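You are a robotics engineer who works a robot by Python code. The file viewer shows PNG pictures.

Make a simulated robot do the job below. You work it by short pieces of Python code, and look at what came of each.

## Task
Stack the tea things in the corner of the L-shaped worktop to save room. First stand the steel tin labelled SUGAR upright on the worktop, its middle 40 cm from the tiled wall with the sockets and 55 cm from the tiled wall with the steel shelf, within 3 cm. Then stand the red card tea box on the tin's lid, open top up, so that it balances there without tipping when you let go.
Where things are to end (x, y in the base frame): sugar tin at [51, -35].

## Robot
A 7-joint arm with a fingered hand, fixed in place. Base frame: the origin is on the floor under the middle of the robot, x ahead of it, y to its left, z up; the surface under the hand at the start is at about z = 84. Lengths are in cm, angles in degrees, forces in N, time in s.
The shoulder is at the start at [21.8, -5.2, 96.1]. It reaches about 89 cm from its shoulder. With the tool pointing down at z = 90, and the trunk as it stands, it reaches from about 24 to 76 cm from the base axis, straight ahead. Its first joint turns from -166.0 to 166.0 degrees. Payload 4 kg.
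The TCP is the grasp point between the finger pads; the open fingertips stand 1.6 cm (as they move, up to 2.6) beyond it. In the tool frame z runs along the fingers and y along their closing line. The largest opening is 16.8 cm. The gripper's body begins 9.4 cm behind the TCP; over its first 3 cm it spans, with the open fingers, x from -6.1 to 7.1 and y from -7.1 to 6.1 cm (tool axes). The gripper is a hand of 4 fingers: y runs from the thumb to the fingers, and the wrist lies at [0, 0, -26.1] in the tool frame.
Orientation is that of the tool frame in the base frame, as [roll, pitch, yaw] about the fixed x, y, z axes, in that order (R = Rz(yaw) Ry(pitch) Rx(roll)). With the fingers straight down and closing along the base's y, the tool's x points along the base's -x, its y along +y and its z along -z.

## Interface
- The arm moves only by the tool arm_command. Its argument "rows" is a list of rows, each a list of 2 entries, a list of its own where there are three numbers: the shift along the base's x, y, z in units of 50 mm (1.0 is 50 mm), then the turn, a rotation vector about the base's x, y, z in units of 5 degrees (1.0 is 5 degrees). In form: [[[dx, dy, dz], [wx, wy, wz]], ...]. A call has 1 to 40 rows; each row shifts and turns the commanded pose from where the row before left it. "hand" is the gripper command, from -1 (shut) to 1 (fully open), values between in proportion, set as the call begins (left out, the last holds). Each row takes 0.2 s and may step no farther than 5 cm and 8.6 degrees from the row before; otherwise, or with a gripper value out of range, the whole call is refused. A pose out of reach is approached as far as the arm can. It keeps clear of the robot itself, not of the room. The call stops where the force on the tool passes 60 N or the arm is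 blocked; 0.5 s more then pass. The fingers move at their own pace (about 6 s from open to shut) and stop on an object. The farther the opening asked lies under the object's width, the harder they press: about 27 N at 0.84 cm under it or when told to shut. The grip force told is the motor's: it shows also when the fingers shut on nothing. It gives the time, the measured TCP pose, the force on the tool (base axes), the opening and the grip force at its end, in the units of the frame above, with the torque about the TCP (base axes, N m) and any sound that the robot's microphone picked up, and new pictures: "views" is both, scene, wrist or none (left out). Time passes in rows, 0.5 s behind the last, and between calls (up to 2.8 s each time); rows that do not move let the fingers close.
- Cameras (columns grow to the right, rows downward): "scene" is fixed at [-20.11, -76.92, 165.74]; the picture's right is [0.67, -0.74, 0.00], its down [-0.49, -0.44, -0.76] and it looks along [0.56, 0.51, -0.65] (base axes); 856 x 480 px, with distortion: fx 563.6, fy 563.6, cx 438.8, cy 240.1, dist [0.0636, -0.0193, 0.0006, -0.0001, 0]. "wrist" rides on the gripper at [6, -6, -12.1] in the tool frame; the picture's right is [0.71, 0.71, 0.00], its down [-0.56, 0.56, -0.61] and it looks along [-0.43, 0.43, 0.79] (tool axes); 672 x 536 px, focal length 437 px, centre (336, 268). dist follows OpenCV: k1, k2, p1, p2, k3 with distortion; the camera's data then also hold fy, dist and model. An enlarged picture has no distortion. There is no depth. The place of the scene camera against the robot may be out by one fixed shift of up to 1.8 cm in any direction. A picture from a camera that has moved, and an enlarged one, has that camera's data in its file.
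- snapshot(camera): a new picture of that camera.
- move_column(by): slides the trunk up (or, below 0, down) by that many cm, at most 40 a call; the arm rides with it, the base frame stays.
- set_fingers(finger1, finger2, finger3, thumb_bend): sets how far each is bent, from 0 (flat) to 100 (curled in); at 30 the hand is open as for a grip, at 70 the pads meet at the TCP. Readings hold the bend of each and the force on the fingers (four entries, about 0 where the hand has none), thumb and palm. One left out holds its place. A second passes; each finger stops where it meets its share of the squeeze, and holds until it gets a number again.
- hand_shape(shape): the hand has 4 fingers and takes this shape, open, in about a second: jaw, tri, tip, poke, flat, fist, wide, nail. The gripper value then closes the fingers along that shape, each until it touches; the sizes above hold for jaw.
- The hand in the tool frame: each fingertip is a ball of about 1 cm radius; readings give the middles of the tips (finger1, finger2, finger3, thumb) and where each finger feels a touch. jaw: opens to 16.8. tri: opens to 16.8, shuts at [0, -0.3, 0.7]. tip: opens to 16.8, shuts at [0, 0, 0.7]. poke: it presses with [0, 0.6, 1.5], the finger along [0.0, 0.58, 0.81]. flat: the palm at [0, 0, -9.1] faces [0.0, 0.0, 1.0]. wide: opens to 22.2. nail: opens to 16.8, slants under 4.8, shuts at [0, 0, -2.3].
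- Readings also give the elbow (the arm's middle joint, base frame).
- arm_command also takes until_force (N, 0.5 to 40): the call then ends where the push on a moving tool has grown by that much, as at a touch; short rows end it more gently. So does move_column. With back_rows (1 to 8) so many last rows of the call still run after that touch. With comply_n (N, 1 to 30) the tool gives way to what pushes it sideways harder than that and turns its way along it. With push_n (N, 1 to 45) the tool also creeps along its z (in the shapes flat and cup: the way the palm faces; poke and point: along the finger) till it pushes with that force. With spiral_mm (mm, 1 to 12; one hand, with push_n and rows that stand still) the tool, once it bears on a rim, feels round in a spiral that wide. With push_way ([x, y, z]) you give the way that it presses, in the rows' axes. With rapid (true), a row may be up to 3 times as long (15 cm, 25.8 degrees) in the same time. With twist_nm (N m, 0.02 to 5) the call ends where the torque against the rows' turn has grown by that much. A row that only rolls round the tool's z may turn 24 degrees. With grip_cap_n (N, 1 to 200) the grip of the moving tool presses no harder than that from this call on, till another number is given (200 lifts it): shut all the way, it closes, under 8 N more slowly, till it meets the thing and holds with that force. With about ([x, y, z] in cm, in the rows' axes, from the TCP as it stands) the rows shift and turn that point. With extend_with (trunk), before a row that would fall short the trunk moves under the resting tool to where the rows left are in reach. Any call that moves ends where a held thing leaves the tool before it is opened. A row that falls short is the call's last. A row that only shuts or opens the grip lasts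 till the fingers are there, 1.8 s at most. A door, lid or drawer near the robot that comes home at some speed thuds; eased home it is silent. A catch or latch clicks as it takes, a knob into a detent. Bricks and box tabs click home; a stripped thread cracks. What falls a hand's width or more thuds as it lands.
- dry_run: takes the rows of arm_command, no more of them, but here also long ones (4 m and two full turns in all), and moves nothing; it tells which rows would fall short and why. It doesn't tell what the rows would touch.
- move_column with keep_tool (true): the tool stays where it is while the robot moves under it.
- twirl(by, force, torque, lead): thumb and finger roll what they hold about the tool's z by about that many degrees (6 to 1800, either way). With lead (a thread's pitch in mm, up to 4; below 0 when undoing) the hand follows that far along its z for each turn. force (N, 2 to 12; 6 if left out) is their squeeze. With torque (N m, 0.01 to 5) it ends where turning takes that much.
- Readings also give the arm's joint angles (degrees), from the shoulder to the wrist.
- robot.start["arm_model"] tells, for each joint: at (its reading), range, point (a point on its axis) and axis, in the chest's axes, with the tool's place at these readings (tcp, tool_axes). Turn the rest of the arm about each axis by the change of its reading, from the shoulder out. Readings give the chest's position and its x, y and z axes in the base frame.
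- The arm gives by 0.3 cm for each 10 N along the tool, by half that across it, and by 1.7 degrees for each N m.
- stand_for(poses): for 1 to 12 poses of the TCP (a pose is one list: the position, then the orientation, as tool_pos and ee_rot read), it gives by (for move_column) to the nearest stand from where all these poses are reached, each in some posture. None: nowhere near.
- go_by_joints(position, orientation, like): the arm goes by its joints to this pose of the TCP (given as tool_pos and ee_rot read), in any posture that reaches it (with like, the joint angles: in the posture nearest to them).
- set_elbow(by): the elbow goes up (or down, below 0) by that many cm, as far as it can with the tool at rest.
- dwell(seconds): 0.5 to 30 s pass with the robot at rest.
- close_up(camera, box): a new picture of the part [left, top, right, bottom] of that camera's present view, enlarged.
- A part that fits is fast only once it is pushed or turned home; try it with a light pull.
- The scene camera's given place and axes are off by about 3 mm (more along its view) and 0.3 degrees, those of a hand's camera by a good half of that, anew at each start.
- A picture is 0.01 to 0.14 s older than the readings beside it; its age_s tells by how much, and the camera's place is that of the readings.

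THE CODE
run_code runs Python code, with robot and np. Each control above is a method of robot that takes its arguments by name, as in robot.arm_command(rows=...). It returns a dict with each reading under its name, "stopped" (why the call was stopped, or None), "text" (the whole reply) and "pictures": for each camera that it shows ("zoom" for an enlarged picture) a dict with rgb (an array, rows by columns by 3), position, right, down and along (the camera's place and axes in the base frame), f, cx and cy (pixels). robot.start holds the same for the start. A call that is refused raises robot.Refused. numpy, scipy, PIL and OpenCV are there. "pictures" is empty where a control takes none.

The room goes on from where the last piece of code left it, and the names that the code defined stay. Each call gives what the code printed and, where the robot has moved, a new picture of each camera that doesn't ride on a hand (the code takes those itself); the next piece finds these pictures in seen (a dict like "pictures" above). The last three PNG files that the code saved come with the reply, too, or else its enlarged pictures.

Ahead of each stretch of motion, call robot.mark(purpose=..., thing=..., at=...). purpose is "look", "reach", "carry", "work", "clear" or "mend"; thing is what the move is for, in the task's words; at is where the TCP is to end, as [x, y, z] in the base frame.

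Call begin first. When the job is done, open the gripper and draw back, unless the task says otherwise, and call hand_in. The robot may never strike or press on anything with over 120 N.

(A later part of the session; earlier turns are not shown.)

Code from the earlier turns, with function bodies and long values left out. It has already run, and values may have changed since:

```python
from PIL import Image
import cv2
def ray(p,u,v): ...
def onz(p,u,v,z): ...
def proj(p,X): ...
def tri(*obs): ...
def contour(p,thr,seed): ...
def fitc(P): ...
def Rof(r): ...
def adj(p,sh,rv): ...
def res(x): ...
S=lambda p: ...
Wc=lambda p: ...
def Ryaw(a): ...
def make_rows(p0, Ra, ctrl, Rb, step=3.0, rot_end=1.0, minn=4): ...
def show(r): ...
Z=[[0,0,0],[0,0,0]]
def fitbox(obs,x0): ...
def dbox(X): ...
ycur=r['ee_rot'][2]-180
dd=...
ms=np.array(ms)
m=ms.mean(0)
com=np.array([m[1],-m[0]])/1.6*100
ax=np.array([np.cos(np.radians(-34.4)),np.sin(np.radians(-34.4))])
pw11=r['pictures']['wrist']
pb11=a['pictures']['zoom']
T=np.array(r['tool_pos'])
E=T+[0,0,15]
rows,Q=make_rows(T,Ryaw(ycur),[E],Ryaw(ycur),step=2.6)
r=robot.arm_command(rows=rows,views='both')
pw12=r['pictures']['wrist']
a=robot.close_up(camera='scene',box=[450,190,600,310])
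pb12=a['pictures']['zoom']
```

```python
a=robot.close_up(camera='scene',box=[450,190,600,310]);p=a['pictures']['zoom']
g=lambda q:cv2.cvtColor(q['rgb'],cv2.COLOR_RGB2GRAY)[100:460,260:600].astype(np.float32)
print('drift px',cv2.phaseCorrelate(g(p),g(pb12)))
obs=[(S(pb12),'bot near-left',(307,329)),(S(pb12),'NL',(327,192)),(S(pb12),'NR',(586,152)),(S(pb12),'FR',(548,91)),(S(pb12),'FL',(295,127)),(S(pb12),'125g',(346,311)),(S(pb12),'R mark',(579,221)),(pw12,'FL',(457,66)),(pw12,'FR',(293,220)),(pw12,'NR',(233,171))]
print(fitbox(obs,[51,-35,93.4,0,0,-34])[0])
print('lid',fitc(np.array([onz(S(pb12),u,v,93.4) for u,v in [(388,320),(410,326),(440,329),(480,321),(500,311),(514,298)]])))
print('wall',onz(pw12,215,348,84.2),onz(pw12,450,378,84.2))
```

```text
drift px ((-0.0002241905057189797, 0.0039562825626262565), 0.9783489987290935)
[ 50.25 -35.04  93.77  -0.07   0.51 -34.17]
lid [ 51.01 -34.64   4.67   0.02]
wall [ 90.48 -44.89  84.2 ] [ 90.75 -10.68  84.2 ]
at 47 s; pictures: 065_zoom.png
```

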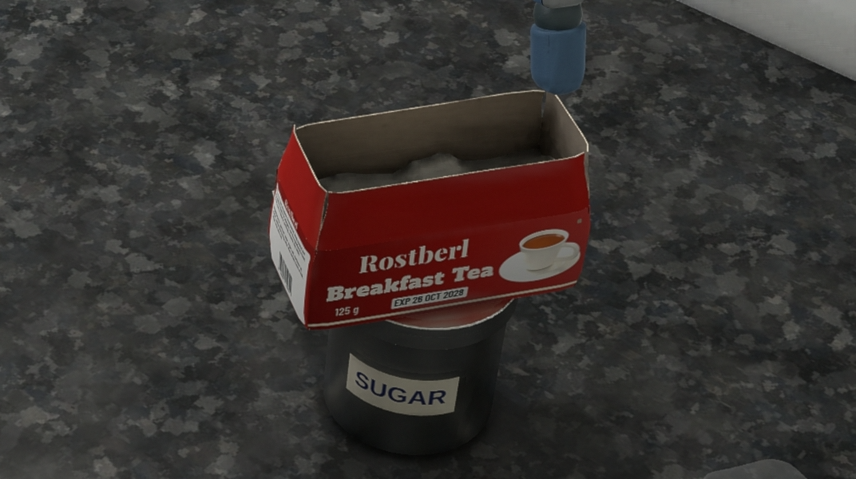

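Request:
hand_in()

```text
Handed in.
```

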